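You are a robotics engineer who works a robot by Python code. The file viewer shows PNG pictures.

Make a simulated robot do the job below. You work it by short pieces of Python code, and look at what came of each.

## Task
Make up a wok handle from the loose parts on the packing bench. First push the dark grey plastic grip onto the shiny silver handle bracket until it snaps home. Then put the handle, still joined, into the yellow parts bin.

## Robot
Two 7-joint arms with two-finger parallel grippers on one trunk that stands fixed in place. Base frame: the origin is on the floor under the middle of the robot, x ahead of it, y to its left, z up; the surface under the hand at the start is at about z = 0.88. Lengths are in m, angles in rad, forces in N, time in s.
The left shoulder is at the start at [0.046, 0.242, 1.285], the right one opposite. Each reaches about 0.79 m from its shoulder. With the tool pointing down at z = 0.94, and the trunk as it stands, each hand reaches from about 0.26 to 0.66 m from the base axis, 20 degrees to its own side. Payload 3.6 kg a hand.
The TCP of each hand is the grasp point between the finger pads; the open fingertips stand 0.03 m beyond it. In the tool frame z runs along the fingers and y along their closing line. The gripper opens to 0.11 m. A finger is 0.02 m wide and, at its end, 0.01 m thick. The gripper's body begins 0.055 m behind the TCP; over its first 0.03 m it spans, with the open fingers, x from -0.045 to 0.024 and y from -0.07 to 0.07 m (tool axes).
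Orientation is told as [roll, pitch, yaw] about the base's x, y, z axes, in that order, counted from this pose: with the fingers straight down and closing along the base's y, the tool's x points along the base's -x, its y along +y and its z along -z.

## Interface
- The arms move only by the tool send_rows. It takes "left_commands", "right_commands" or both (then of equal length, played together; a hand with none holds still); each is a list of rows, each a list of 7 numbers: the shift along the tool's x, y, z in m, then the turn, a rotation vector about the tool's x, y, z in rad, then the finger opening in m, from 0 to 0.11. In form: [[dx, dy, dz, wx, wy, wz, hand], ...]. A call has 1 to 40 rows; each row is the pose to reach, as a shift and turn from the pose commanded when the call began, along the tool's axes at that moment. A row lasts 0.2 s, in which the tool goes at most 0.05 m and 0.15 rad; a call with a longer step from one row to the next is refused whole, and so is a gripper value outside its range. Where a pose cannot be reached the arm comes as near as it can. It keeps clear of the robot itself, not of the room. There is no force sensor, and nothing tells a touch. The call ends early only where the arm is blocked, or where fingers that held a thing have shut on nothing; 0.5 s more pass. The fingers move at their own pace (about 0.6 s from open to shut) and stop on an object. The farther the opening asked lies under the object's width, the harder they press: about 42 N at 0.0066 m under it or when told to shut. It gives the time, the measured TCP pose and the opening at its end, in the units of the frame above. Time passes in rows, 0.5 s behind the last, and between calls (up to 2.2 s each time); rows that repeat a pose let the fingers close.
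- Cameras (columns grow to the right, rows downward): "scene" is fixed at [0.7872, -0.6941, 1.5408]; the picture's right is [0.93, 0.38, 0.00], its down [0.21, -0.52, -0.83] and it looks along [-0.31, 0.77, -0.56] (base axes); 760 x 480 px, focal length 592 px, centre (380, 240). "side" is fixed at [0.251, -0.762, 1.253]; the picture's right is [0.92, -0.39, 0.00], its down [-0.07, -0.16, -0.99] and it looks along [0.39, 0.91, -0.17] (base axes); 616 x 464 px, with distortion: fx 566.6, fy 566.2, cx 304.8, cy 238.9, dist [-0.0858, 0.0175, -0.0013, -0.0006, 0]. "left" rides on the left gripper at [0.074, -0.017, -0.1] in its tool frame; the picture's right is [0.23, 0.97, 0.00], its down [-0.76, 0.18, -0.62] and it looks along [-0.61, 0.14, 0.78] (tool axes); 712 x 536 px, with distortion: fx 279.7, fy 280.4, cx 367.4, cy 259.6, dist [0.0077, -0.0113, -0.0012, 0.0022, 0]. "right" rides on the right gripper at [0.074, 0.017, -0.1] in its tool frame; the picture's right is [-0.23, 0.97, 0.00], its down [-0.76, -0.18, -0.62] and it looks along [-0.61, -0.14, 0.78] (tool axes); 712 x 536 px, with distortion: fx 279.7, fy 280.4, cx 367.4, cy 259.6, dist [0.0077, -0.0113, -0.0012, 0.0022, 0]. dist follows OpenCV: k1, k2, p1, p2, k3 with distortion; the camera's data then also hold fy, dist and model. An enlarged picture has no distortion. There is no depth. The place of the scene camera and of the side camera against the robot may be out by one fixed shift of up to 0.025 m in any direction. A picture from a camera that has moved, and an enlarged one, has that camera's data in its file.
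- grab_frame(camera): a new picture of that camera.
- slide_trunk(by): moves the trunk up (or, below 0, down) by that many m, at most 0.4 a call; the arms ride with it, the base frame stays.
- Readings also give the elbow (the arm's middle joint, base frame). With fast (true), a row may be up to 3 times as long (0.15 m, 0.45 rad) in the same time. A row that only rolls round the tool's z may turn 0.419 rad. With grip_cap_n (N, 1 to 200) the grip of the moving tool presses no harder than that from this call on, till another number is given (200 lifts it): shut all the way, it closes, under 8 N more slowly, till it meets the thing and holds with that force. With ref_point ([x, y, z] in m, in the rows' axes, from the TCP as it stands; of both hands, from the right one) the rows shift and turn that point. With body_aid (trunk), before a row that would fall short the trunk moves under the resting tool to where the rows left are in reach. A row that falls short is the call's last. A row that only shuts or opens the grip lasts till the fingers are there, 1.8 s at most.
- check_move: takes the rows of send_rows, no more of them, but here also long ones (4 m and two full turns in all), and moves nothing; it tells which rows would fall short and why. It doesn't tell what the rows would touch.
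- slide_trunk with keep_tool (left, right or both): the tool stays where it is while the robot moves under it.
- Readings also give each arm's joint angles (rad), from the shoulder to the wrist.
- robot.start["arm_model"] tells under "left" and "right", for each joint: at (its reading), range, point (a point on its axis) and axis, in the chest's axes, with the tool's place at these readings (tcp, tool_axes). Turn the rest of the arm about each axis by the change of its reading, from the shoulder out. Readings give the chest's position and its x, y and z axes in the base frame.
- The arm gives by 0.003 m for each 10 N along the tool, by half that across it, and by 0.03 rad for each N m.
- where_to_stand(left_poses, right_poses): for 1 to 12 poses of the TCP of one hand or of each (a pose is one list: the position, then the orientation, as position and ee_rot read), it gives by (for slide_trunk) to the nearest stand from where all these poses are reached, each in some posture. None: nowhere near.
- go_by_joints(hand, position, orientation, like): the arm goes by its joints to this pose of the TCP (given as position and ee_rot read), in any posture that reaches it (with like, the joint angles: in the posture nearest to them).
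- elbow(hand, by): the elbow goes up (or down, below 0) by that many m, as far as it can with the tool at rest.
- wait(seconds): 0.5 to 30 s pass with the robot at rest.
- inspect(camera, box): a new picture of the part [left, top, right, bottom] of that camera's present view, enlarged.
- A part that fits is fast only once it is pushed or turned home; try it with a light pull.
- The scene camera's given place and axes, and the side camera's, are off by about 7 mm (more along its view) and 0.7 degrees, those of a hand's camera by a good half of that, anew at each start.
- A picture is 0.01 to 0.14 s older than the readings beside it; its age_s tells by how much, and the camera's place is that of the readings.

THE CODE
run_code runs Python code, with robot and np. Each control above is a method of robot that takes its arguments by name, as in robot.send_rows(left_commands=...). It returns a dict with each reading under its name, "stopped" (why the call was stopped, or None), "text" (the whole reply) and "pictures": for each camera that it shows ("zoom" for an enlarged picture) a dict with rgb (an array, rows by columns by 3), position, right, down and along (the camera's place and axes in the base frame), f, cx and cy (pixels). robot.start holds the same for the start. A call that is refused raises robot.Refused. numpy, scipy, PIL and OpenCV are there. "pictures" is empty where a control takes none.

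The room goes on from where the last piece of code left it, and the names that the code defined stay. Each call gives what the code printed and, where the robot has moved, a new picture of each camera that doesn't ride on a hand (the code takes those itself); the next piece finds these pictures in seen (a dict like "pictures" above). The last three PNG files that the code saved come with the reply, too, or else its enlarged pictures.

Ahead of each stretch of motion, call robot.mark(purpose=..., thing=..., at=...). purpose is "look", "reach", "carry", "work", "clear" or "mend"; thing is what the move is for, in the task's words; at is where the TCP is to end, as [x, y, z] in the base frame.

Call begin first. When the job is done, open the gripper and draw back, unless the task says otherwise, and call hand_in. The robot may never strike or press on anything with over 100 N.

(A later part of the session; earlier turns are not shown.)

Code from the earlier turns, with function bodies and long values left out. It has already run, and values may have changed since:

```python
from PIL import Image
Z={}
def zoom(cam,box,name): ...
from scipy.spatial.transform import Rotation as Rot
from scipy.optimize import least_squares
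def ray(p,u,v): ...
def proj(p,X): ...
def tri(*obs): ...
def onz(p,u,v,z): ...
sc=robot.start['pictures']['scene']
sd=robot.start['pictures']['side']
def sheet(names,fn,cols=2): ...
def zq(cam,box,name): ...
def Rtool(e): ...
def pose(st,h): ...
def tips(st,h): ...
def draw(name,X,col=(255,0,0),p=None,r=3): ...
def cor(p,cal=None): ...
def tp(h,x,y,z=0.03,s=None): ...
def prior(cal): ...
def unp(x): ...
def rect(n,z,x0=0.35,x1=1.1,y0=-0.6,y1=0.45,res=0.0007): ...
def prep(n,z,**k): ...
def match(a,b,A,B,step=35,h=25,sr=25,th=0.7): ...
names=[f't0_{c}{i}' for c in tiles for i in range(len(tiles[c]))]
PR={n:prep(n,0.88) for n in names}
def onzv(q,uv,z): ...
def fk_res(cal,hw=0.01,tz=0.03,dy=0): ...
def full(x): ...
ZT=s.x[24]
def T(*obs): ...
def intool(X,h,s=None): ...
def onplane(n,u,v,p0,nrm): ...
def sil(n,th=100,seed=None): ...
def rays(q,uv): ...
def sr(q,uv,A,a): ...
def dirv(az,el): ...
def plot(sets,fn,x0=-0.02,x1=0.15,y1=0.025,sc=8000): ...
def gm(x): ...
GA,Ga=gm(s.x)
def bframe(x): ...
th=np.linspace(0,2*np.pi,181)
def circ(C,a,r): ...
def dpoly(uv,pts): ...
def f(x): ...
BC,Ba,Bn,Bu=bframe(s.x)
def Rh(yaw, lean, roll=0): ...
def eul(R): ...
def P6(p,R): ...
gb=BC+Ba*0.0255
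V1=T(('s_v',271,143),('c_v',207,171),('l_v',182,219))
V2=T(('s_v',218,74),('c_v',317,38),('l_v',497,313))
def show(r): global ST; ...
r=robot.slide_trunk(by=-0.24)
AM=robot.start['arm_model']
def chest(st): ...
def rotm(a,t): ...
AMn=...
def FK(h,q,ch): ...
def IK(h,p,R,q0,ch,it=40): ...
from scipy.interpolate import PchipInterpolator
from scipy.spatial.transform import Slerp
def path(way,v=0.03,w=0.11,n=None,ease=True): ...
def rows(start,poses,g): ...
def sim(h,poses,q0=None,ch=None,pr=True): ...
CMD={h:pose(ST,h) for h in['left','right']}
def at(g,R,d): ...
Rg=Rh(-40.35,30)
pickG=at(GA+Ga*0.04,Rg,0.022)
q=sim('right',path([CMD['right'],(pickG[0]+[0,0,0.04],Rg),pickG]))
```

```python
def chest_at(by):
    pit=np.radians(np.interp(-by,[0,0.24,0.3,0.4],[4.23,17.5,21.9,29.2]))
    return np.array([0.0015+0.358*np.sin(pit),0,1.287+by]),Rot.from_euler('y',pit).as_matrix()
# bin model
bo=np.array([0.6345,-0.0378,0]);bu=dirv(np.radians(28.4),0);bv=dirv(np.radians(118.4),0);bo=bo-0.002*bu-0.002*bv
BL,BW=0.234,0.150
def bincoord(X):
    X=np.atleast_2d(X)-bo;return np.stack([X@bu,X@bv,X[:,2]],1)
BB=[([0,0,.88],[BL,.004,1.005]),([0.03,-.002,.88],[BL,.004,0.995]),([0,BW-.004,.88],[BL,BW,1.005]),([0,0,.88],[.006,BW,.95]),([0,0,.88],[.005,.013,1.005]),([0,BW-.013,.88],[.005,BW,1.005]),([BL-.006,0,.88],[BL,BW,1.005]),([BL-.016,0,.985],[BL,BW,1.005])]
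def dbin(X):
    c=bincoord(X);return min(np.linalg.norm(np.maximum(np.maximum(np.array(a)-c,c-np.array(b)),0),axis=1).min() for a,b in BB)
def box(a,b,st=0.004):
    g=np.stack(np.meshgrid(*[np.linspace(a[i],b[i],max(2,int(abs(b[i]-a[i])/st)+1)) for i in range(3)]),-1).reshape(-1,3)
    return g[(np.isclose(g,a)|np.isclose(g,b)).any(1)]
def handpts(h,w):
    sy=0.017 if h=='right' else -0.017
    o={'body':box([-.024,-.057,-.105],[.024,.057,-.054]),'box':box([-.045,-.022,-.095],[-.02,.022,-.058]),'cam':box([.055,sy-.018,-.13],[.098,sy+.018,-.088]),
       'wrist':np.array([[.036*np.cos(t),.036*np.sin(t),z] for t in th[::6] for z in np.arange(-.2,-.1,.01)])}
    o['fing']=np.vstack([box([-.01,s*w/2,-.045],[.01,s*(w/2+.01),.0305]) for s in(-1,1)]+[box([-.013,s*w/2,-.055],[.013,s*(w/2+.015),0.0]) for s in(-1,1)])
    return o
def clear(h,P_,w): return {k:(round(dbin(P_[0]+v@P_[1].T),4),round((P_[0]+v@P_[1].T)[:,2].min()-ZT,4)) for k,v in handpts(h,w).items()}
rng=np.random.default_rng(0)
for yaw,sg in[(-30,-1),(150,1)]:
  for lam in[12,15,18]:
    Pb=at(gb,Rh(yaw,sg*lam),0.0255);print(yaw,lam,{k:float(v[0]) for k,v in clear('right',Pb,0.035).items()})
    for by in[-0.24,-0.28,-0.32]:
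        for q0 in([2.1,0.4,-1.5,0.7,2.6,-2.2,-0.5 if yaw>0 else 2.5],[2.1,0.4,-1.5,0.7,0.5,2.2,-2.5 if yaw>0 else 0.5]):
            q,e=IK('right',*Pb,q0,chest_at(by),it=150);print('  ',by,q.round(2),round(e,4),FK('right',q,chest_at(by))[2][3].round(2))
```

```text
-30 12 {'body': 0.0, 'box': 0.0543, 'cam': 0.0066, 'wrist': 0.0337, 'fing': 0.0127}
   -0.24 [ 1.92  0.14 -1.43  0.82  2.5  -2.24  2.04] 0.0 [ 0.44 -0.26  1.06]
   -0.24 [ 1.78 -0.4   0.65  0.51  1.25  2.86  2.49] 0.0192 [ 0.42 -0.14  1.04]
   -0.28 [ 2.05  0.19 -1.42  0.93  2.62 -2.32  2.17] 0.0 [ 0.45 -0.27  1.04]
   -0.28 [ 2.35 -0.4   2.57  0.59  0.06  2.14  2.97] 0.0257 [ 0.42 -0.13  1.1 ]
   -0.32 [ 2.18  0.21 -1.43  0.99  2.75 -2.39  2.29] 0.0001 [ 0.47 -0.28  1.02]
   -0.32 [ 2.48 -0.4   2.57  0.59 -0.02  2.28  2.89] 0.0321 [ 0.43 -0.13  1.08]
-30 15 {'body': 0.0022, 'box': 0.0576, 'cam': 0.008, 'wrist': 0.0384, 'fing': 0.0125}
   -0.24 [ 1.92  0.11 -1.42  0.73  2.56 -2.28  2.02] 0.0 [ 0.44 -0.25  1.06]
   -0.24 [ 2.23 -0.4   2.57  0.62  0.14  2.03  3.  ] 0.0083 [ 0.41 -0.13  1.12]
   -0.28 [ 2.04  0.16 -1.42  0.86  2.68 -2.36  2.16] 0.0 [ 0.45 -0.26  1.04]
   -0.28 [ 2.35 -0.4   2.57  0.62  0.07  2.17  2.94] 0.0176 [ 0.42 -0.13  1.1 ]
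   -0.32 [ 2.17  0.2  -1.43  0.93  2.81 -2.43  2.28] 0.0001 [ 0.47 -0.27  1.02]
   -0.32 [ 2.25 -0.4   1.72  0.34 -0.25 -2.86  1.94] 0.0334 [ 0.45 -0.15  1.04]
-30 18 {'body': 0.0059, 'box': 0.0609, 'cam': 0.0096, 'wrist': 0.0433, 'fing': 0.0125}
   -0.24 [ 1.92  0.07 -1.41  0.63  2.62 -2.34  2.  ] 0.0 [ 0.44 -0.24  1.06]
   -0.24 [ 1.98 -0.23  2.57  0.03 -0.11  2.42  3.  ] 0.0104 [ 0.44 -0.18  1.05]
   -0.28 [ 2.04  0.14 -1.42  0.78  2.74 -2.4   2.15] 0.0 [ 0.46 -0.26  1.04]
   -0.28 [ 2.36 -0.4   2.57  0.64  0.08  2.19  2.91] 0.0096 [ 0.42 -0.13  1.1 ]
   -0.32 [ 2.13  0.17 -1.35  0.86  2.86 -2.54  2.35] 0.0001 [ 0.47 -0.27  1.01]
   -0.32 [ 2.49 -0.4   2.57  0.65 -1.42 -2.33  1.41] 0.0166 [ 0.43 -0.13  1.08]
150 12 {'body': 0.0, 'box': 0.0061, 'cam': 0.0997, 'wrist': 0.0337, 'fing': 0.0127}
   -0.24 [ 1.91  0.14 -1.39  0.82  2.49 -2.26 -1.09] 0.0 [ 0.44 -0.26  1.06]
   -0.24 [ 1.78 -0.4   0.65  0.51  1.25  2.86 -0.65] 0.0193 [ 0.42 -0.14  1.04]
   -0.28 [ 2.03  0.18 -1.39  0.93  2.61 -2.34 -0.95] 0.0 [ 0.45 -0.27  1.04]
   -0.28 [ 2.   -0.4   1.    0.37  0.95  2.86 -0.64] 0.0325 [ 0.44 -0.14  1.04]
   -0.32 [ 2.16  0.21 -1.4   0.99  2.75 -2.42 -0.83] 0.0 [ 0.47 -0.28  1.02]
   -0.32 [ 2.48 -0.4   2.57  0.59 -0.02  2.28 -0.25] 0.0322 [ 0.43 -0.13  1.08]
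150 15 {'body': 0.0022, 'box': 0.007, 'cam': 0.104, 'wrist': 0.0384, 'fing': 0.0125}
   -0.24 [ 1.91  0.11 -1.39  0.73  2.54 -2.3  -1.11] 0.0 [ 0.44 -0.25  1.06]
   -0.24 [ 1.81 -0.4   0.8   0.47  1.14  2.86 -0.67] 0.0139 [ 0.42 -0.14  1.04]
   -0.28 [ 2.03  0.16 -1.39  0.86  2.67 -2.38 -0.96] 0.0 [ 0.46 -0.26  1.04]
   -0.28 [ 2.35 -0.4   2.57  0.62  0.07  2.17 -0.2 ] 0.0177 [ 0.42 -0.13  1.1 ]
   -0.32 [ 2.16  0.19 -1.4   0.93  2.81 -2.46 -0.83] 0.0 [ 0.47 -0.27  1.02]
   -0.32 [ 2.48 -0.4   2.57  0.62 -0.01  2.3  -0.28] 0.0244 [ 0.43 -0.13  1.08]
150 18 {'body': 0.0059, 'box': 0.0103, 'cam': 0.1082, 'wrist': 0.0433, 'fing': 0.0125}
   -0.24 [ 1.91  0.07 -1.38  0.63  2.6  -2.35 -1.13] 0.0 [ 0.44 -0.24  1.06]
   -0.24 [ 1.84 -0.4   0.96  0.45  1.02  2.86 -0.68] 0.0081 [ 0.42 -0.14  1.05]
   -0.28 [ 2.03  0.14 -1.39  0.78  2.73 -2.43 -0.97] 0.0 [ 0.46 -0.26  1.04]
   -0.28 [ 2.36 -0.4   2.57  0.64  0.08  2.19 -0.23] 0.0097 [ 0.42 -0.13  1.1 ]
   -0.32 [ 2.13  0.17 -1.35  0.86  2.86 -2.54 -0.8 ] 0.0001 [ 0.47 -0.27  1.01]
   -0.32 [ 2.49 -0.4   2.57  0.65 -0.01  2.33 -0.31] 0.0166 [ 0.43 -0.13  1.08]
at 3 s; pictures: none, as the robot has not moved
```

```python
# hand-eye transforms
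HE={}
for h,n in[('left','lf1'),('right','rf1')]:
    p,R=pose(robot.start,h);q=cor(n);HE[h]=(R.T@(q['position']-p),R.T@np.stack([q['right'],q['down'],q['along']],1))
def cam_at(n,h,P_):
    q=dict(Z[n]);q['position']=P_[0]+P_[1]@HE[h][0];q['right'],q['down'],q['along']=(P_[1]@HE[h][1]).T;return q
REF=[n for n in names if Z[n]['cam'] in('right','scene')]
def register(h,tag,boxes=((60,0,400,256),(330,0,670,256))):
    ms=[]
    for i,b in enumerate(boxes):
        n=f'{tag}{i}';zq(h,b,n);A_=prep(n,ZT)
        for k in REF:
            m=match(n,k,A_,PR[k],step=30,th=0.75)
            if len(m):ms.append((n,m[:,:2],onzv(cor(k),m[:,2:],ZT)))
    p0,R_=pose(ST,h)
    def mk(x):return p0+x[:3],Rot.from_rotvec(x[3:]).as_matrix()@R_
    f=lambda x:np.concatenate([(onzv(cam_at(n,h,mk(x)),uv,ZT)-X)[:,:2].ravel() for n,uv,X in ms])*1000
    s=least_squares(f,np.zeros(6),loss='cauchy',f_scale=0.2,x_scale=0.001)
    print('reg',h,len(s.fun)//2,s.x,np.median(abs(s.fun)));return mk(s.x)
Pr=register('right','r1');Pl=register('left','l1')
def gripcirc(A_,a): return np.vstack([circ(A_+a*s,a,r)[::3] for s,r in[(0,.0101),(.013,.0101),(.015,.0143),(.1,.015),(.128,.0102)]])
sheet([draw('r10',gripcirc(GA,Ga),r=1),draw('r11',gripcirc(GA,Ga),r=1),'l10','l11'],'a.png')
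```

```text
reg right 95 [-0.0015  0.0006  0.002  -0.0009 -0.0024 -0.002 ] 0.037742045796027024
reg left 155 [-0.0003 -0.0005  0.002  -0.0005 -0.0017  0.0002] 0.04174558747815915
at 3 s; pictures: a.png
```

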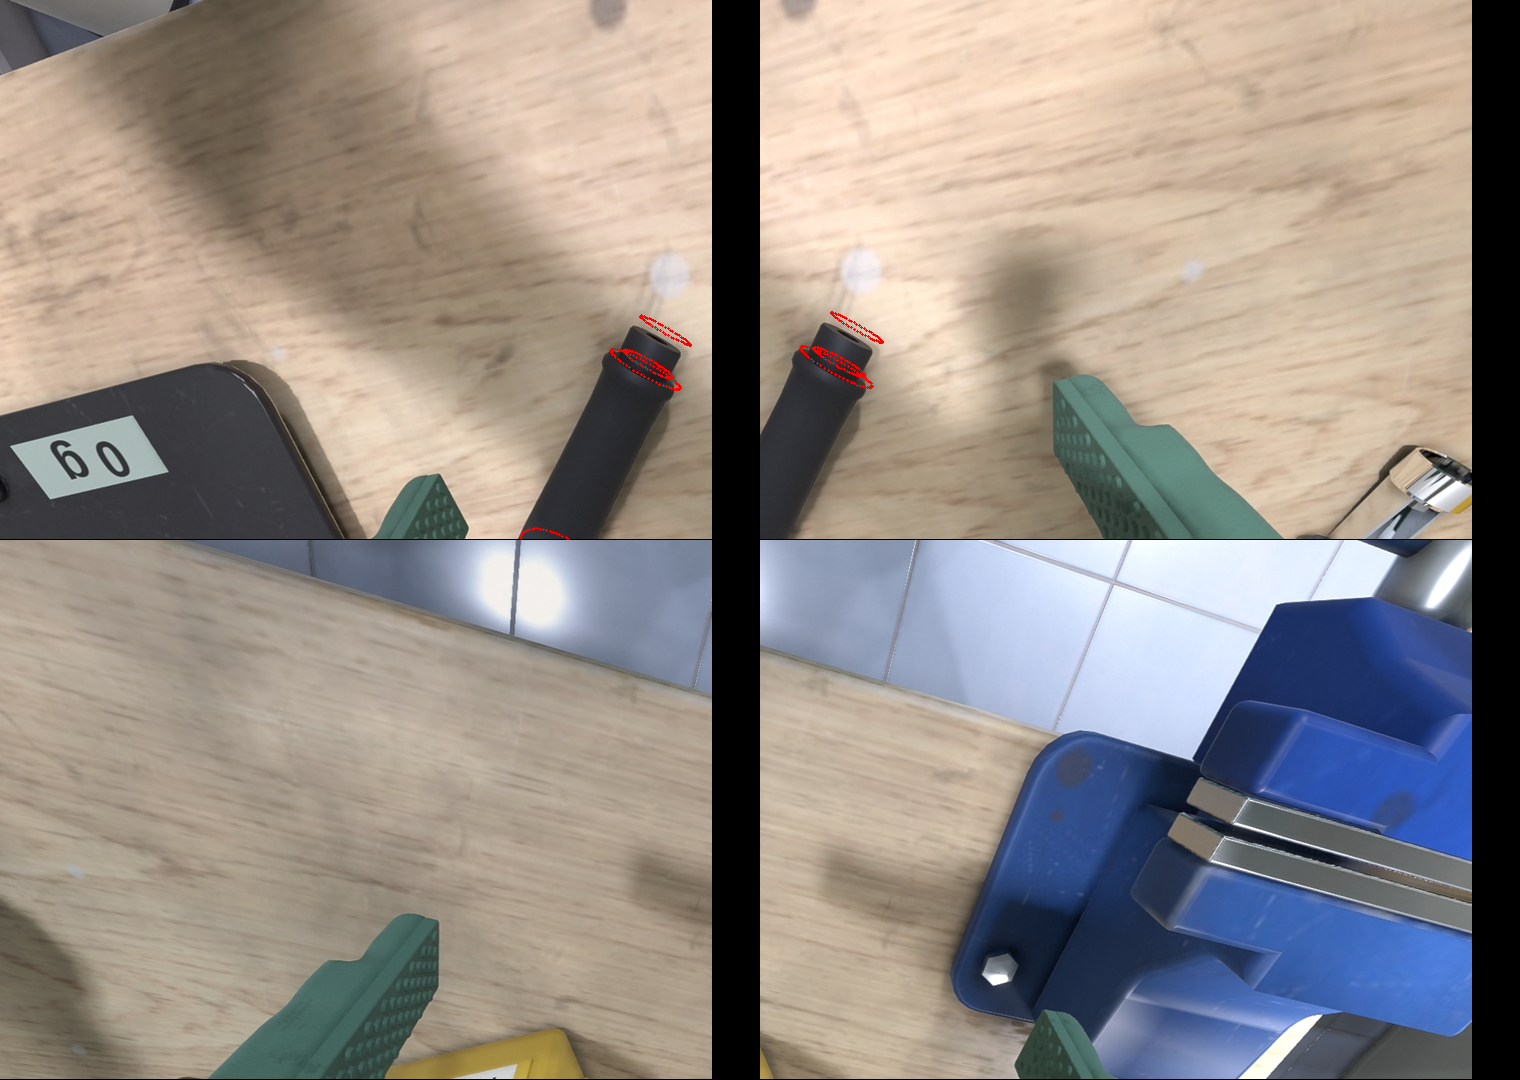

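```python
OFF=np.array([0.0008,0,-0.0012])   # map -> robot
LOG=[]
def send(L=None,R=None,gl=None,gr=None,check=True,**kw):
    a={}
    if L is not None:a['left_commands']=rows(CMD['left'],L,gl)
    if R is not None:a['right_commands']=rows(CMD['right'],R,gr)
    if check:
        t=robot.check_move(**a)['text']
        if 'every row is in reach' not in t: print(t);raise RuntimeError('not sent')
    r=robot.send_rows(**a,**kw);show(r)
    for h,X in[('left',L),('right',R)]:
        if X is not None:CMD[h]=X[-1] if r['stopped'] is None else pose(ST,h)
        p,R_=pose(ST,h);print(h,'read-cmd',p-CMD[h][0],Rot.from_matrix(R_@CMD[h][1].T).as_rotvec())
    LOG.append((dict(CMD),ST));return r
Rg=Rh(-40.35,28);pickG=at(GA+Ga*0.038+OFF,Rg,0.0215)
pp=path([CMD['right'],(pickG[0]+[0,0,0.035],Rg),pickG],v=0.014,w=0.115)
g=np.interp(np.arange(len(pp)),[0,7],[0.1,0.05])
for P_,w in zip(pp,g):
    X=P_[0]+np.vstack(list(handpts('right',w).values()))@P_[1].T
    s_=np.clip((X-GA)@Ga,0,0.128);print(P_[0],round(X[:,2].min()-ZT,4),round(np.linalg.norm(X-GA-s_[:,None]*Ga,axis=1).min()-0.015,4))
sim('right',pp)
robot.mark(purpose='reach',thing='dark grey plastic grip',at=[float(x) for x in pickG[0]])
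send(R=pp+[pickG],gr=list(g)+[0.0])
r=robot.grab_frame(camera='right');Image.fromarray(r['pictures']['right']['rgb']).save('a.png')
```

```text
[ 0.5569 -0.2781  0.9908] 0.078 0.0527
[ 0.556  -0.2794  0.9904] 0.0771 0.053
[ 0.5547 -0.2813  0.9888] 0.0751 0.053
[ 0.5533 -0.2834  0.9858] 0.0722 0.0516
[ 0.5521 -0.2851  0.9816] 0.0671 0.0485
[ 0.5511 -0.2866  0.9763] 0.0614 0.0422
[ 0.5502 -0.2879  0.9702] 0.0554 0.0354
[ 0.5496 -0.2888  0.9633] 0.0491 0.0282
[ 0.5492 -0.2893  0.9559] 0.0424 0.023
[ 0.5491 -0.2895  0.948 ] 0.0357 0.0177
[ 0.5491 -0.2895  0.9372] 0.025 0.0118
[ 0.5491 -0.2895  0.924 ] 0.0118 0.0095
[ 0.5491 -0.2895  0.9154] 0.0032 0.0095
[ 0.5491 -0.2895  0.9126] 0.0004 0.0095
right [ 2.41  0.88 -2.09  2.08  1.88 -1.76  2.41] err 0.0001 elbow [ 0.323 -0.466  1.14 ] 1.14
clock: 8.2
left_position: [0.4618, 0.1143, 1.047]
left_ee_rot: [0.003, 0.0, 0.001]
left_grip_width: 0.1099
left_joint angles: [2.618, 0.538, -1.829, 1.85, 2.813, -1.885, 1.826]
left_elbow: [0.3421, 0.3764, 1.2288]
right_position: [0.5476, -0.2893, 0.9124]
right_ee_rot: [0.001, -0.49, -0.71]
right_grip_width: 0.0274
right_joint angles: [2.414, 0.881, -2.091, 2.08, 1.892, -1.766, 2.419]
right_elbow: [0.3211, -0.4681, 1.1419]
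right joints allow a turn about the tool's z of: [0.698, -5.585]
trunk travel left (down, up): [-0.159, 0.604]
chest position: [0.1091, -0.0, 1.0476]
chest axes: [[0.9538, 0.0, -0.3003], [0.0, 1.0, 0.0001], [0.3003, -0.0001, 0.9538]]
left read-cmd [-0.0001 -0.0003 -0.0002] [-0.     0.001 -0.002]
right read-cmd [-0.0015  0.0002 -0.0002] [-0.0002 -0.0016 -0.0053]
at 8 s; pictures: scene, side, a.png
```

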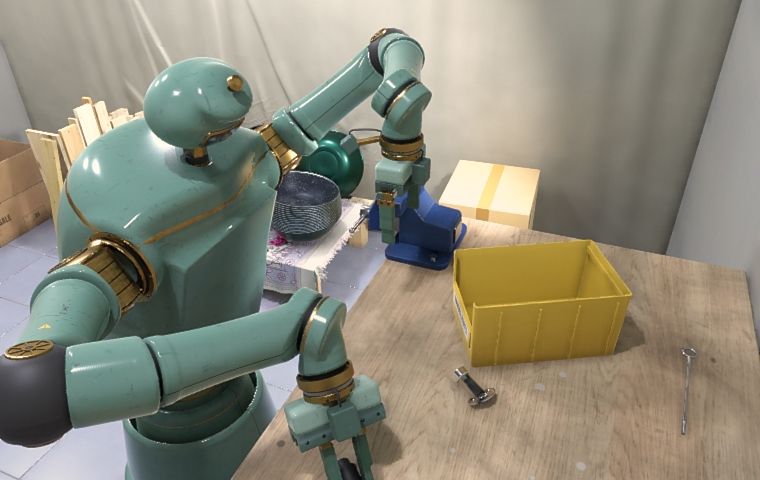

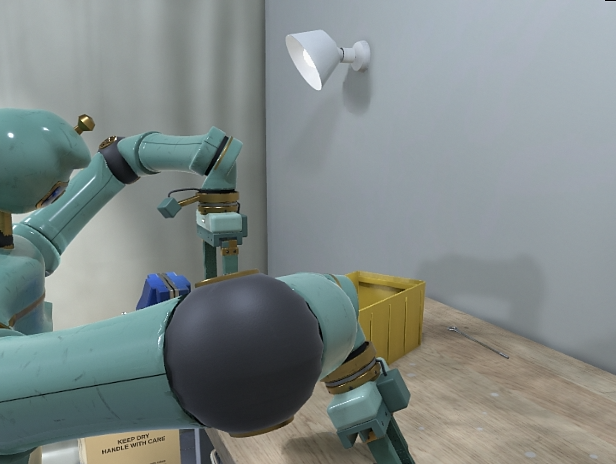

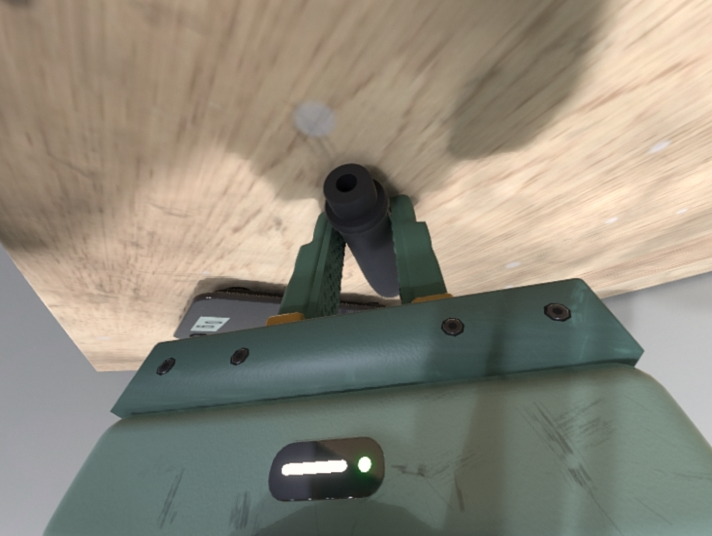

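```python
from scipy.spatial import cKDTree
def drawc(n,X,P_=None,col=(255,0,0),r=1):
    return draw(n,X,col=col,p=cor(n) if P_ is None else cam_at(n,Z[n]['cam'],P_),r=r)
Pr=register('right','r2')
zq('right',[270,150,470,300],'rg3');sheet([drawc('rg3',gripcirc(GA,Ga),Pr)],'a.png',1)
GR=(Pr[1].T@(GA-Pr[0]),Pr[1].T@Ga);print(GR)
def hw(h,P_,w): return P_[0]+np.vstack(list(handpts(h,w).values()))@P_[1].T
def armpts(h,q,ch=None):
    pts=FK(h,q,ch or chest(ST))[2];t=np.linspace(0,1,15)[:,None]
    return np.vstack([pts[1]*(1-t)+pts[3]*t,pts[3]*(1-t)+pts[5]*t]),np.concatenate([np.linspace(.045,.052,15),np.linspace(.052,.04,15)])
def occl(cam,X,pts,rad=0):
    o=cor(cam)['position'];d=(X-o);L=np.linalg.norm(d);d/=L;t=np.clip((pts-o)@d,0,L)
    return float((np.linalg.norm(pts-o-t[:,None]*d,axis=1)-rad).min())
for J in[(0.52,-0.1,0.94),(0.53,-0.14,0.94),(0.5,-0.14,0.94),(0.53,-0.14,0.96)]:
  for thd in[110,130,150]:
    J=np.array(J);ax=dirv(np.radians(thd),0)
    PL=at(J+ax*0.1,Rh(thd-180,15),0.02);PRr=at(J-ax*0.0255,Rh(thd,3),0.0255)
    ql,el=IK('left',*PL,ST['left_joint angles'],chest(ST),100);qr,er=IK('right',*PRr,[2.1,0.5,-1.45,1.4,2.5,-2,-0.6],chest(ST),100)
    H=np.vstack([hw('left',PL,.028),hw('right',PRr,.017)])
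    print(J,thd,ql.round(2),round(el,3),qr.round(2),round(er,3),[round(x,3) for c in['sb','cb'] for x in(occl(c,J,*armpts('right',qr)),occl(c,J,H))],proj(cor(dict(sd,cam='side')),J).round(),proj(cor(dict(sc,cam='scene')),J).round())
```

```text
reg right 25 [-0.0009  0.0001  0.0018 -0.0006  0.0006 -0.0011] 0.05823988550462955
(array([0.0327, 0.0006, 0.005 ]), array([-0.8876,  0.0065,  0.4606]))
[ 0.52 -0.1   0.94] 110 [ 2.05  0.37 -1.45  1.86  2.25 -1.75  0.83] 0.0 [ 2.2   0.57 -1.64  1.73  2.53 -1.95 -0.12] 0.0 [-0.006, 0.0, 0.068, 0.004] [[305. 379.]] [[387. 348.]]
[ 0.52 -0.1   0.94] 130 [ 2.2   0.3  -1.56  1.96  2.2  -1.63  1.3 ] 0.0 [ 2.14  0.54 -1.56  1.67  2.54 -2.05 -0.43] 0.0 [-0.013, 0.006, 0.06, 0.0] [[305. 379.]] [[387. 348.]]
[ 0.52 -0.1   0.94] 150 [ 2.36  0.16 -1.67  1.96  2.21 -1.55  1.72] 0.0 [ 2.08  0.5  -1.5   1.62  2.56 -2.14 -0.72] 0.0 [-0.018, 0.014, 0.054, 0.001] [[305. 379.]] [[387. 348.]]
[ 0.53 -0.14  0.94] 110 [ 2.05  0.24 -1.45  1.73  2.23 -1.75  0.83] 0.0 [ 2.19  0.66 -1.63  1.72  2.53 -2.   -0.19] 0.0 [-0.013, 0.002, 0.067, 0.005] [[325. 389.]] [[383. 369.]]
[ 0.53 -0.14  0.94] 130 [ 2.19  0.18 -1.56  1.82  2.19 -1.63  1.28] 0.0 [ 2.13  0.63 -1.56  1.67  2.55 -2.09 -0.5 ] 0.0 [-0.02, 0.007, 0.061, 0.0] [[325. 389.]] [[383. 369.]]
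[ 0.53 -0.14  0.94] 150 [ 2.34  0.04 -1.67  1.8   2.22 -1.55  1.69] 0.0 [ 2.07  0.59 -1.49  1.62  2.56 -2.18 -0.79] 0.0 [-0.024, 0.015, 0.056, 0.001] [[325. 389.]] [[383. 369.]]
[ 0.5  -0.14  0.94] 110 [ 2.08  0.25 -1.46  1.84  2.23 -1.72  0.92] 0.0 [ 2.21  0.71 -1.63  1.86  2.54 -1.97 -0.13] 0.0 [-0.018, 0.001, 0.069, 0.004] [[304. 393.]] [[363. 363.]]
[ 0.5  -0.14  0.94] 130 [ 2.23  0.17 -1.57  1.92  2.19 -1.61  1.37] 0.0 [ 2.15  0.68 -1.56  1.8   2.56 -2.06 -0.43] 0.0 [-0.024, 0.006, 0.061, 0.001] [[304. 393.]] [[363. 363.]]
[ 0.5  -0.14  0.94] 150 [ 2.39  0.02 -1.66  1.89  2.23 -1.52  1.77] 0.0 [ 2.09  0.64 -1.49  1.76  2.58 -2.15 -0.72] 0.0 [-0.028, 0.014, 0.055, 0.001] [[304. 393.]] [[363. 363.]]
[ 0.53 -0.14  0.96] 110 [ 2.09  0.23 -1.43  1.7   2.28 -1.78  0.83] 0.0 [ 2.23  0.65 -1.63  1.7   2.59 -2.03 -0.19] 0.0 [-0.01, 0.001, 0.07, 0.006] [[325. 375.]] [[382. 358.]]
[ 0.53 -0.14  0.96] 130 [ 2.23  0.17 -1.54  1.8   2.25 -1.66  1.28] 0.0 [ 2.17  0.62 -1.56  1.64  2.61 -2.12 -0.49] 0.0 [-0.017, 0.007, 0.063, 0.0] [[325. 375.]] [[382. 358.]]
[ 0.53 -0.14  0.96] 150 [ 2.38  0.04 -1.65  1.78  2.28 -1.58  1.68] 0.0 [ 2.12  0.58 -1.49  1.59  2.62 -2.22 -0.77] 0.0 [-0.022, 0.014, 0.058, 0.001] [[325. 375.]] [[382. 358.]]
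at 8 s; pictures: a.png
```

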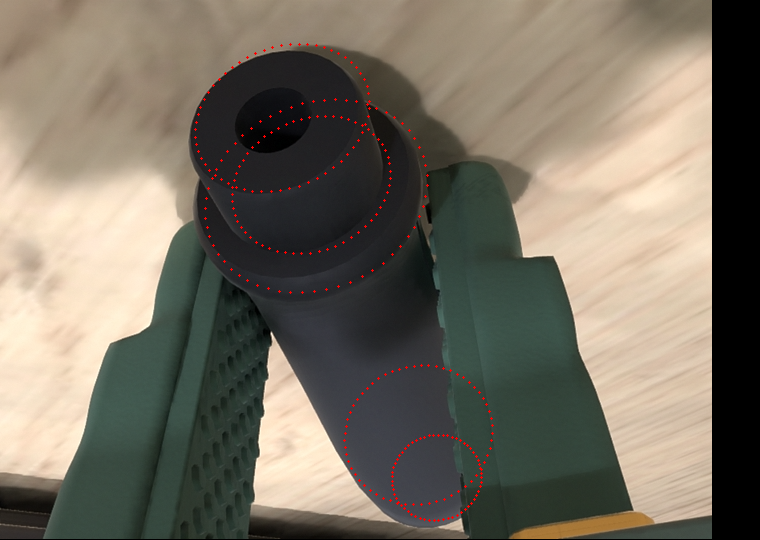

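```python
OFF=np.array([0.001,0,-0.0018])
GR=(np.array([0.0325,0,0.0048]),np.array([-0.8876,0,0.4606]))
thd=110;ax=dirv(np.radians(thd),0)
gL=np.array([0.478,-0.025,0.955])
Rho=Rh(thd,27.4);ho=(gL-Rho@(GR[0]+GR[1]*0.096),Rho);print(Rho@GR[1])
hl=at(gL,Rh(thd-180,15),0.02);hl_pre=(hl[0]-hl[1][:,2]*0.04,hl[1])
print('gap',cKDTree(hw('left',hl,.055)).query(hw('right',ho,.028))[0].min())
p0=CMD['right'][0]
wayR=[CMD['right'],(p0+[0,0,0.025],Rh(-35,28)),((p0+ho[0])/2+[0,-0.02,0.03],Rh(45,27.7)),ho]
pr=path(wayR,v=0.02,w=0.135);n=len(pr)
pl=[CMD['left']]*(n-14)+path([CMD['left'],hl_pre],n=14)
gl=np.interp(np.arange(n),[n-14,n-6],[0.11,0.055])
print(n,[round(float(cKDTree(hw('left',a,w)).query(hw('right',b,.028))[0].min()),3) for a,b,w in zip(pl,pr,gl)])
print(min(dbin(hw('left',a,w)) for a,w in zip(pl,gl)),min(dbin(hw('right',a,.028)) for a in pr))
sim('left',pl+[hl]);sim('right',pr)
t=robot.check_move(left_commands=rows(CMD['left'],pl+[hl],.055),right_commands=rows(CMD['right'],pr+[ho],0))['text'];print(t)
assert 'every row' in t
robot.mark(purpose='carry',thing='dark grey plastic grip',at=[float(x) for x in ho[0]])
send(L=pl,R=pr,gl=gl,gr=0.0)
r=robot.grab_frame(camera='left');Image.fromarray(r['pictures']['left']['rgb']).save('a.png')
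```

```text
[-0.342   0.9397 -0.0005]
gap 0.033119100116843624
24 [0.22, 0.221, 0.223, 0.231, 0.243, 0.254, 0.255, 0.256, 0.252, 0.244, 0.232, 0.222, 0.209, 0.196, 0.183, 0.17, 0.157, 0.139, 0.119, 0.098, 0.08, 0.065, 0.057, 0.054]
0.0601267759031052 0.08835903528662405
left [ 2.08  0.31 -1.43  1.83  2.28 -1.77  0.88] err 0.0 elbow [0.426 0.309 1.109] 1.109
right [ 2.09  0.68 -1.53  1.79  2.61 -1.64 -0.32] err 0.0 elbow [ 0.382 -0.416  1.098] 1.098
every row is in reach
clock: 13.9
left_position: [0.4712, -0.0107, 1.014]
left_ee_rot: [-0.003, -0.268, -1.223]
left_grip_width: 0.0549
left_joint angles: [2.182, 0.333, -1.405, 1.812, 2.407, -1.808, 0.874]
left_elbow: [0.4173, 0.3166, 1.1365]
right_position: [0.5, -0.0887, 0.9752]
right_ee_rot: [0.0, -0.476, 1.914]
right_grip_width: 0.0272
right_joint angles: [2.073, 0.681, -1.496, 1.792, 2.602, -1.665, -0.281]
right_elbow: [0.3813, -0.4174, 1.0958]
left joints allow a turn about the tool's z of: [4.538, -2.793]
right joints allow a turn about the tool's z of: [3.665, -3.665]
trunk travel left (down, up): [-0.159, 0.604]
chest position: [0.1083, 0.0001, 1.0464]
chest axes: [[0.9535, 0.0, -0.3013], [0.0, 1.0, 0.0001], [0.3013, -0.0001, 0.9535]]
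left read-cmd [-0.0015 -0.0003  0.001 ] [-0.0068  0.0006 -0.0021]
right read-cmd [-0.0017  0.0015  0.0009] [-0.0021 -0.0008 -0.0059]
at 14 s; pictures: scene, side, a.png
```

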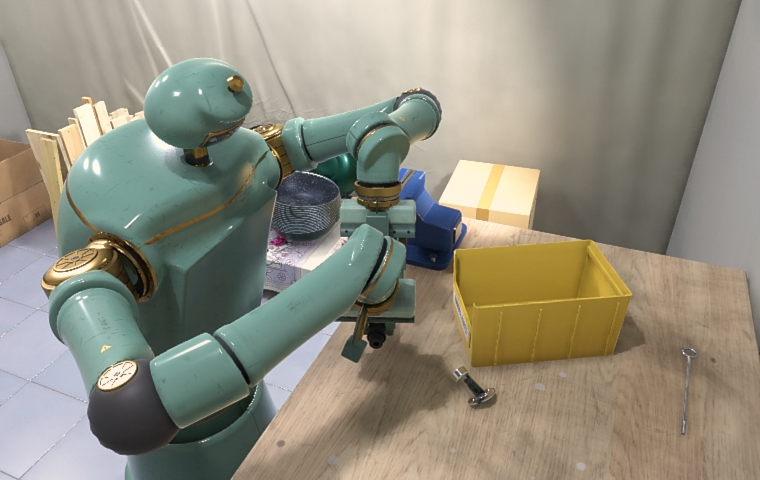

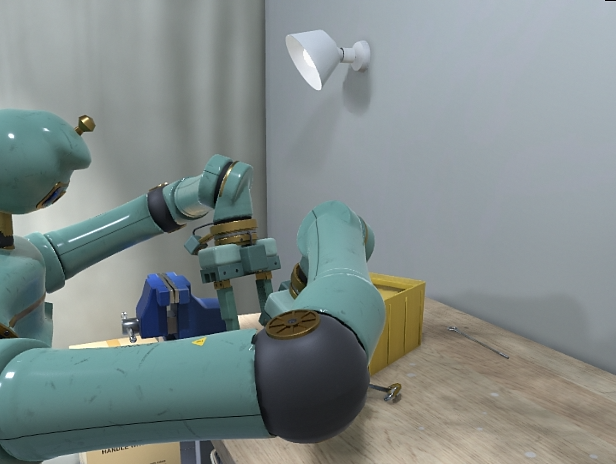

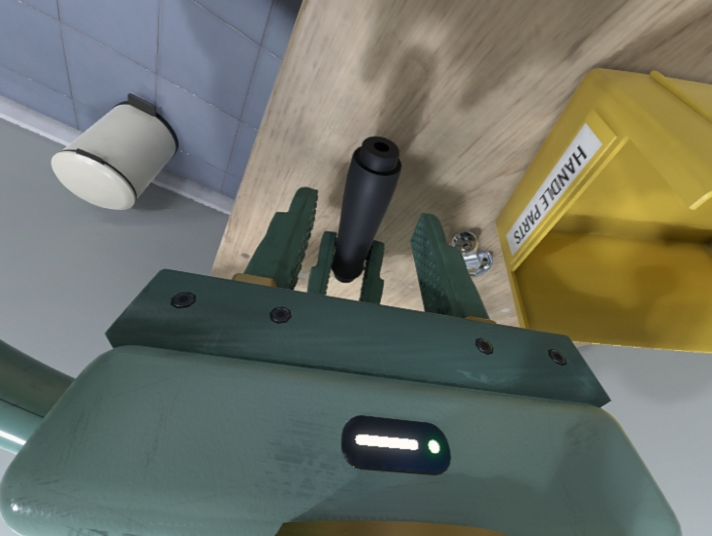

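```python
PR_=pose(ST,'right');PL_=pose(ST,'left')
A1,a1=PR_[0]+PR_[1]@GR[0],PR_[1]@GR[1]
zq('left',[260,125,480,290],'lg4');zq('right',[270,150,470,300],'rg4');zq('scene',[340,310,415,358],'cg4');zq('left',[435,220,515,280],'lb4')
sheet([drawc('lg4',gripcirc(A1,a1)),drawc('rg4',gripcirc(A1,a1)),drawc('cg4',gripcirc(A1-OFF,a1)),'lb4'],'a.png')
print(PL_[1].T@(A1+a1*0.096-PL_[0]),PL_[1].T@a1)
```

```text
[0.0021 0.001  0.0598] [ 0.965   0.0038 -0.2622]
at 14 s; pictures: a.png
```

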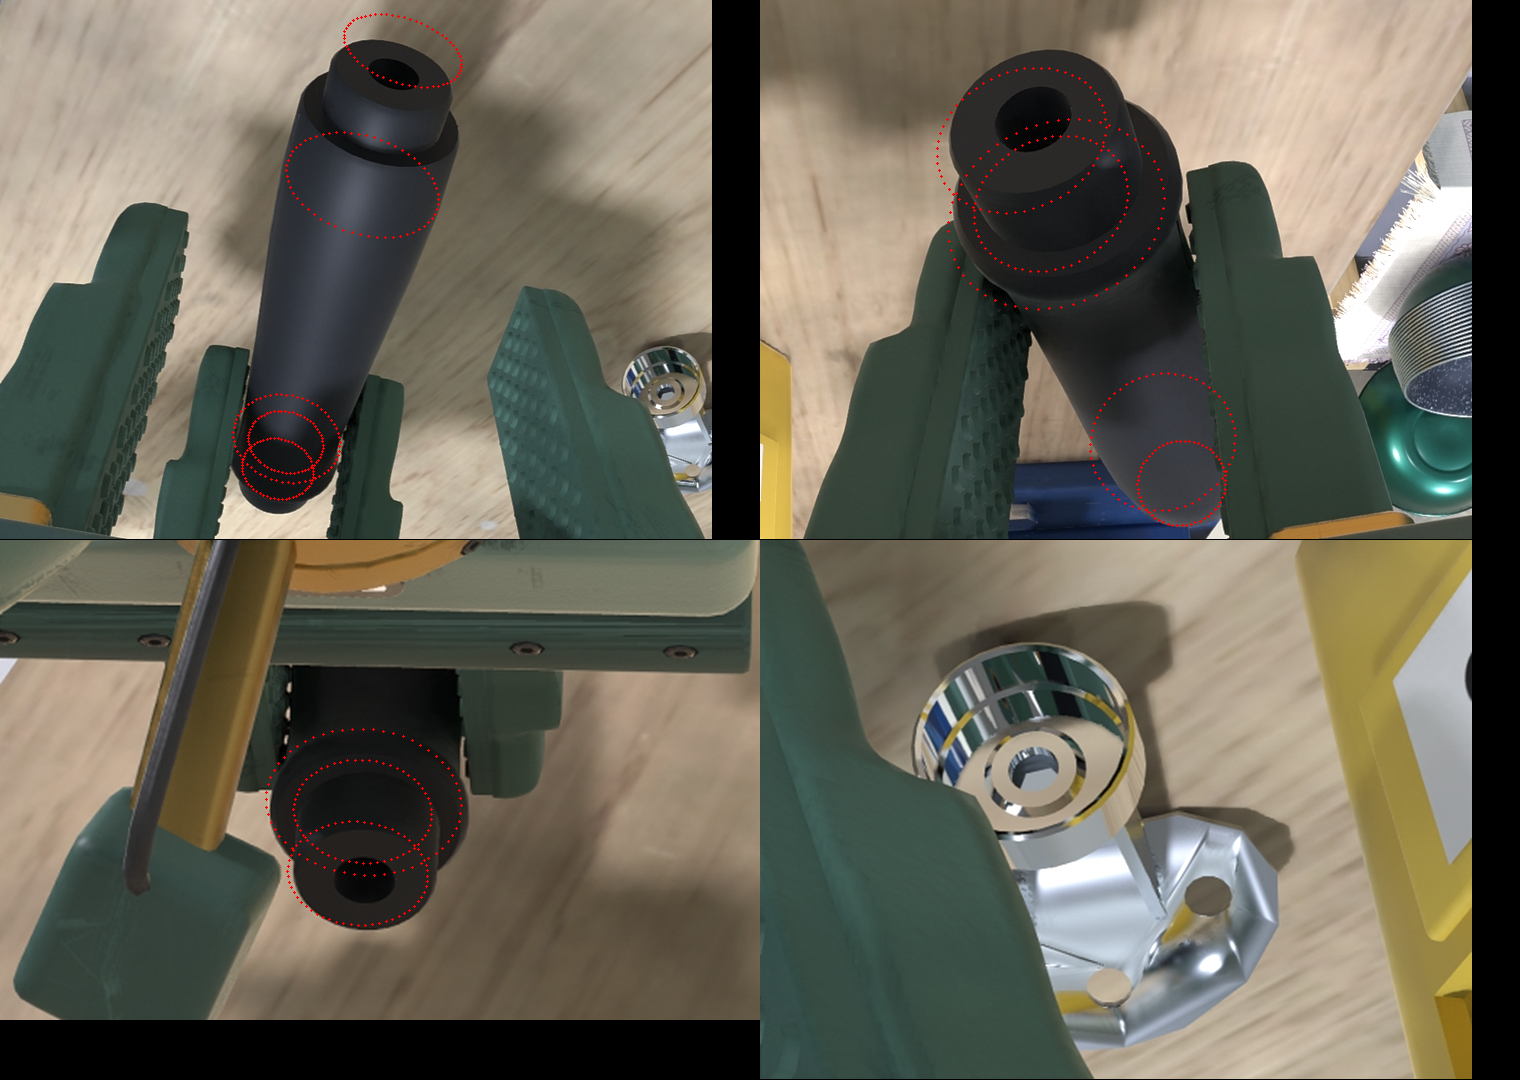

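```python
for n,h in[('lg4','left'),('rg4','right')]:
    a=cor(n);b=cam_at(n,h,pose(ST,h));print(a['position']-b['position'],a['along']-b['along'])
Pl=register('left','l3',((250,0,590,256),(220,100,500,310)));Pr=register('right','r3')
A1,a1=Pr[0]+Pr[1]@GR[0],Pr[1]@GR[1]
sheet([drawc('lg4',gripcirc(A1,a1),Pl),drawc('rg4',gripcirc(A1,a1),Pr),drawc('cg4',gripcirc(A1,a1)),drawc('lb4',np.vstack([circ(BC,Ba,.0127),circ(BC+Ba*.0115,Ba,.0127)]),Pl)],'a.png')
print(Pl[1].T@(A1+a1*0.096-Pl[0]),Pl[1].T@a1)
```

```text
[ 0.0002 -0.0024  0.0032] [ 0.0041  0.0023 -0.0002]
[-0.0017 -0.0038  0.0001] [0.0016 0.0012 0.002 ]
reg left 25 [-0.0001  0.0003  0.0012 -0.003  -0.0027  0.004 ] 0.03938425999086559
reg right 43 [-0.0002 -0.0008  0.0018  0.0014  0.001  -0.0021] 0.045403945724220574
[0.0011 0.0006 0.0593] [ 0.9635  0.0099 -0.2675]
at 14 s; pictures: a.png
```

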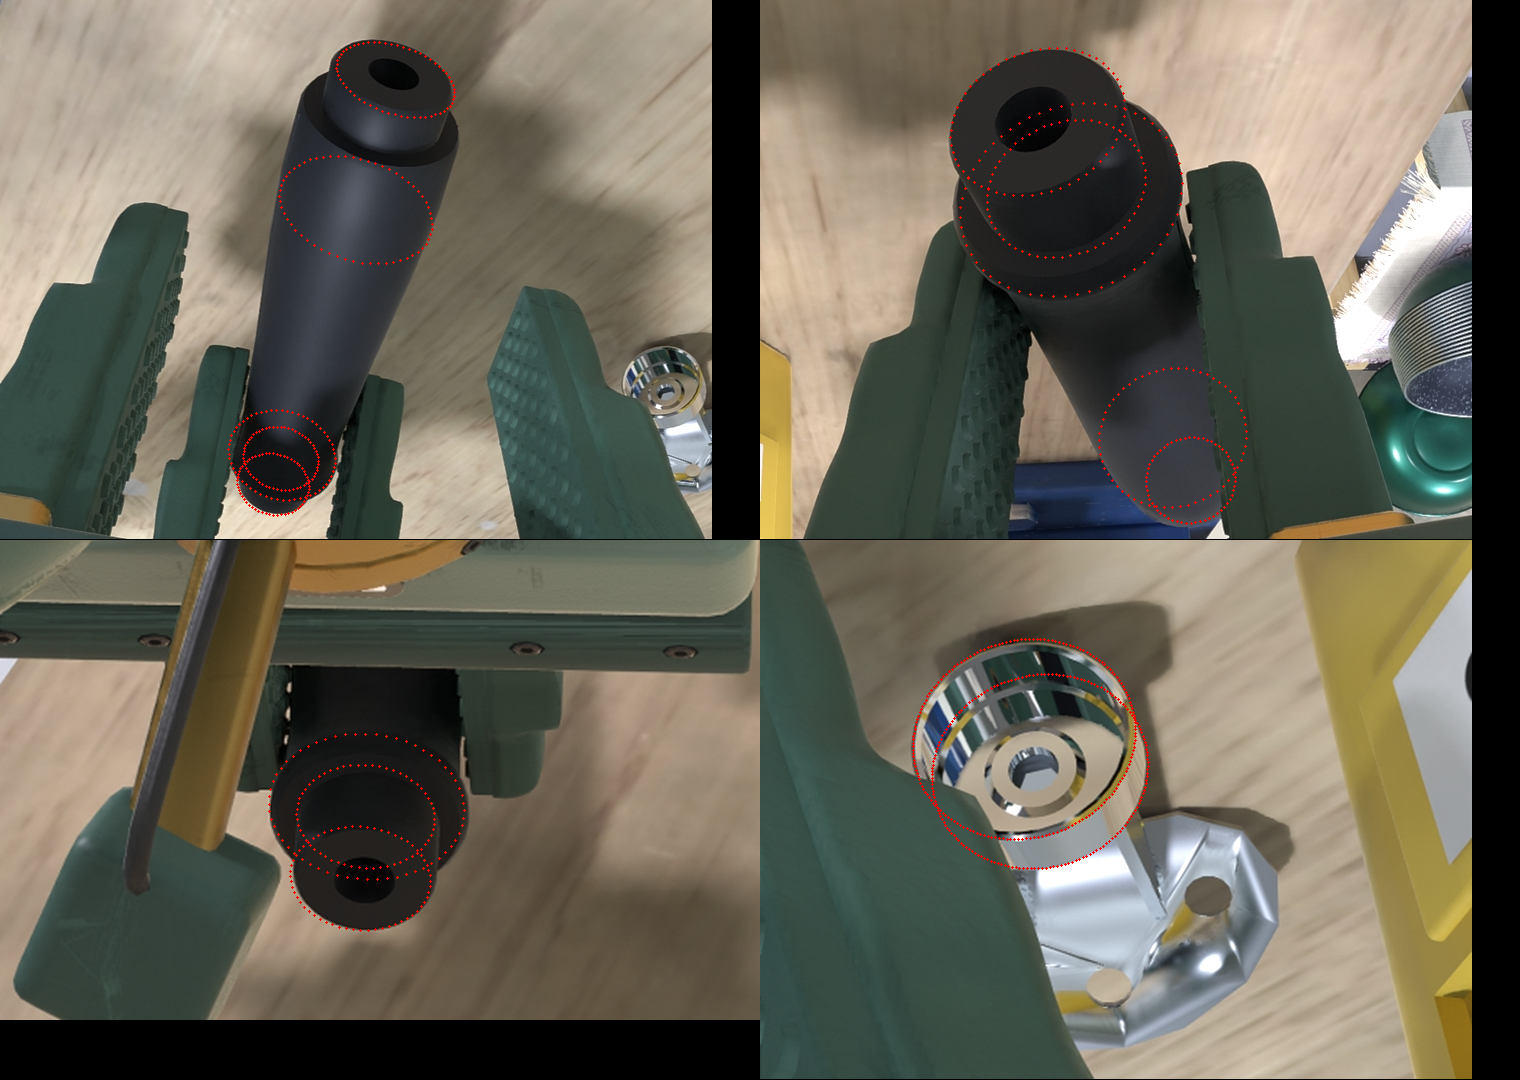

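```python
p,R=CMD['left'];hl=(p+R@np.array([0.0005,0.0007,0.0398]),R)
pl=path([CMD['left'],hl],n=5)
robot.mark(purpose='reach',thing='dark grey plastic grip',at=[float(x) for x in hl[0]])
send(L=pl+[hl],gl=[0.055,0.052,0.048,0.044,0.044,0.0])
r=robot.grab_frame(camera='left');Image.fromarray(r['pictures']['left']['rgb']).save('a.png')
```

```text
clock: 16.0
left_position: [0.4765, -0.0192, 0.9758]
left_ee_rot: [-0.005, -0.263, -1.222]
left_grip_width: 0.0278
left_joint angles: [2.101, 0.312, -1.435, 1.826, 2.295, -1.756, 0.866]
left_elbow: [0.4256, 0.3098, 1.1115]
right_position: [0.5005, -0.0886, 0.9751]
right_ee_rot: [-0.001, -0.476, 1.91]
right_grip_width: 0.0272
right_joint angles: [2.073, 0.682, -1.496, 1.792, 2.599, -1.662, -0.279]
right_elbow: [0.3813, -0.4174, 1.0958]
left joints allow a turn about the tool's z of: [4.538, -2.967]
trunk travel left (down, up): [-0.159, 0.604]
chest position: [0.1084, 0.0001, 1.0463]
chest axes: [[0.9535, 0.0, -0.3014], [0.0, 1.0, 0.0001], [0.3014, -0.0001, 0.9535]]
left read-cmd [-0.0002  0.0002  0.0014] [-0.0028  0.0041 -0.0016]
right read-cmd [-0.0012  0.0016  0.0008] [-0.0018 -0.0016 -0.0103]
at 16 s; pictures: scene, side, a.png
```

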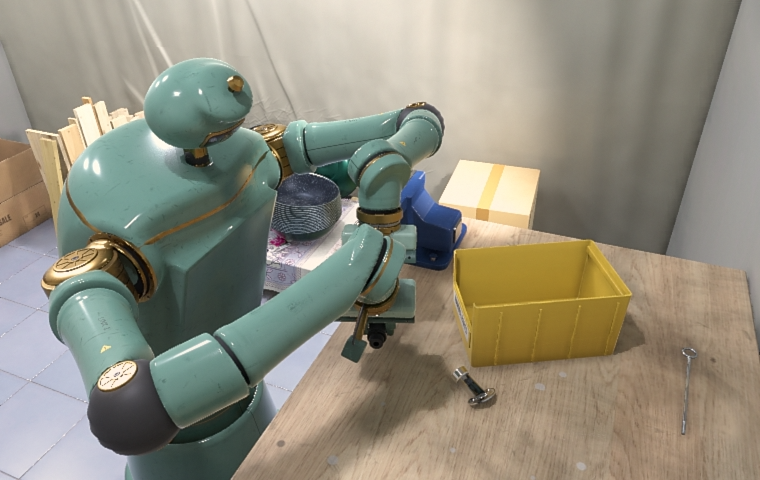

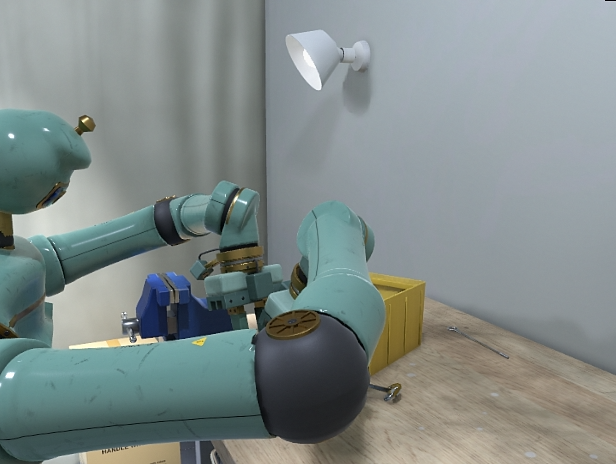

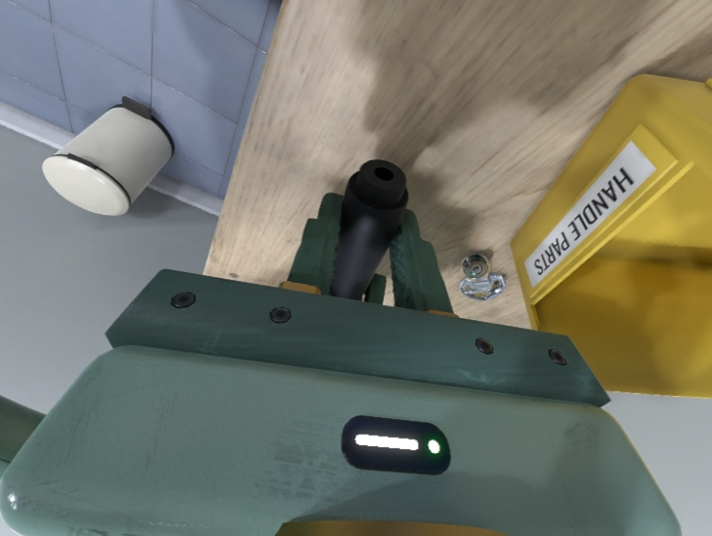

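```python
Pl=register('left','l4',((250,0,590,256),(400,0,660,195)))
zq('left',[440,243,528,309],'lb5');Z['lb5']['P']=Pl;Z['lb4']['P']=None
binl=np.vstack([bo+u*bu+v*bv+np.array([0,0,z]) for u,v,z in [(u,v,1.005) for u in np.arange(0,BL,.004) for v in(0,BW)]+[(u,v,1.005) for v in np.arange(0,BW,.004) for u in(0,BL)]+[(0,v,z) for v in(0,.013,BW-.013,BW) for z in np.arange(.881,1.005,.004)]])
zq('scene',[450,280,560,370],'cbin2')
sheet([drawc('lb5',np.vstack([circ(BC,Ba,.0127)[::3],BC+Ba*.009]),Pl),drawc('cbin2',binl),drawc('r_bin',binl),drawc('s_bin',binl)],'a.png')
for lam,roll in[(17,0),(19,0),(19,3),(19,-3),(21,3),(21,-3)]:
    Rb=Rh(150,lam,roll);Pb=at(gb+OFF,Rb,0.0255)
    way=[(CMD['right'][0]-CMD['right'][1][:,2]*0.04,CMD['right'][1]),(Pb[0]-Bn*0.07+[0,0,0.05],Rh(145,17)),(Pb[0]+[0,0,0.03],Rb),Pb]
    print(lam,roll,{k:(float(v[0]),float(v[1])) for k,v in clear('right',(Pb[0]-OFF,Rb),0.035).items()},robot.check_move(right_commands=rows(CMD['right'],way,0.05))['text'])
```

```text
reg left 26 [-0.0004 -0.0019  0.0008  0.0015 -0.0041  0.0036] 0.0531480110711989
17 0 {'body': (0.0047, 0.0775), 'box': (0.0091, 0.0942), 'cam': (0.1068, 0.0884), 'wrist': (0.0416, 0.1276), 'fing': (0.0125, 0.0008)} every row is in reach
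19 0 {'body': (0.0071, 0.0759), 'box': (0.0117, 0.094), 'cam': (0.1095, 0.0839), 'wrist': (0.0449, 0.1249), 'fing': (0.0124, 0.0005)} every row is in reach
19 3 {'body': (0.0095, 0.0728), 'box': (0.0149, 0.0927), 'cam': (0.112, 0.082), 'wrist': (0.0487, 0.1246), 'fing': (0.0124, -0.0009)} every row is in reach
19 -3 {'body': (0.0049, 0.0728), 'box': (0.0091, 0.0927), 'cam': (0.1071, 0.0838), 'wrist': (0.041, 0.1246), 'fing': (0.0125, -0.0009)} every row is in reach
21 3 {'body': (0.0119, 0.0711), 'box': (0.0172, 0.0924), 'cam': (0.1145, 0.0774), 'wrist': (0.052, 0.1219), 'fing': (0.0124, -0.0012)} every row is in reach
21 -3 {'body': (0.0074, 0.0711), 'box': (0.0119, 0.0924), 'cam': (0.1098, 0.0792), 'wrist': (0.0443, 0.1219), 'fing': (0.0124, -0.0012)} right hand would fall short: row 3 (row 3: joint 5 at its end (1 is at the shoulder); short by 0.004 m and 0.0 rad; another posture of the arm reaches the last pose; with body_aid the robot looks for a place from which the rows are in reach)
at 16 s; pictures: scene, side, a.png
```

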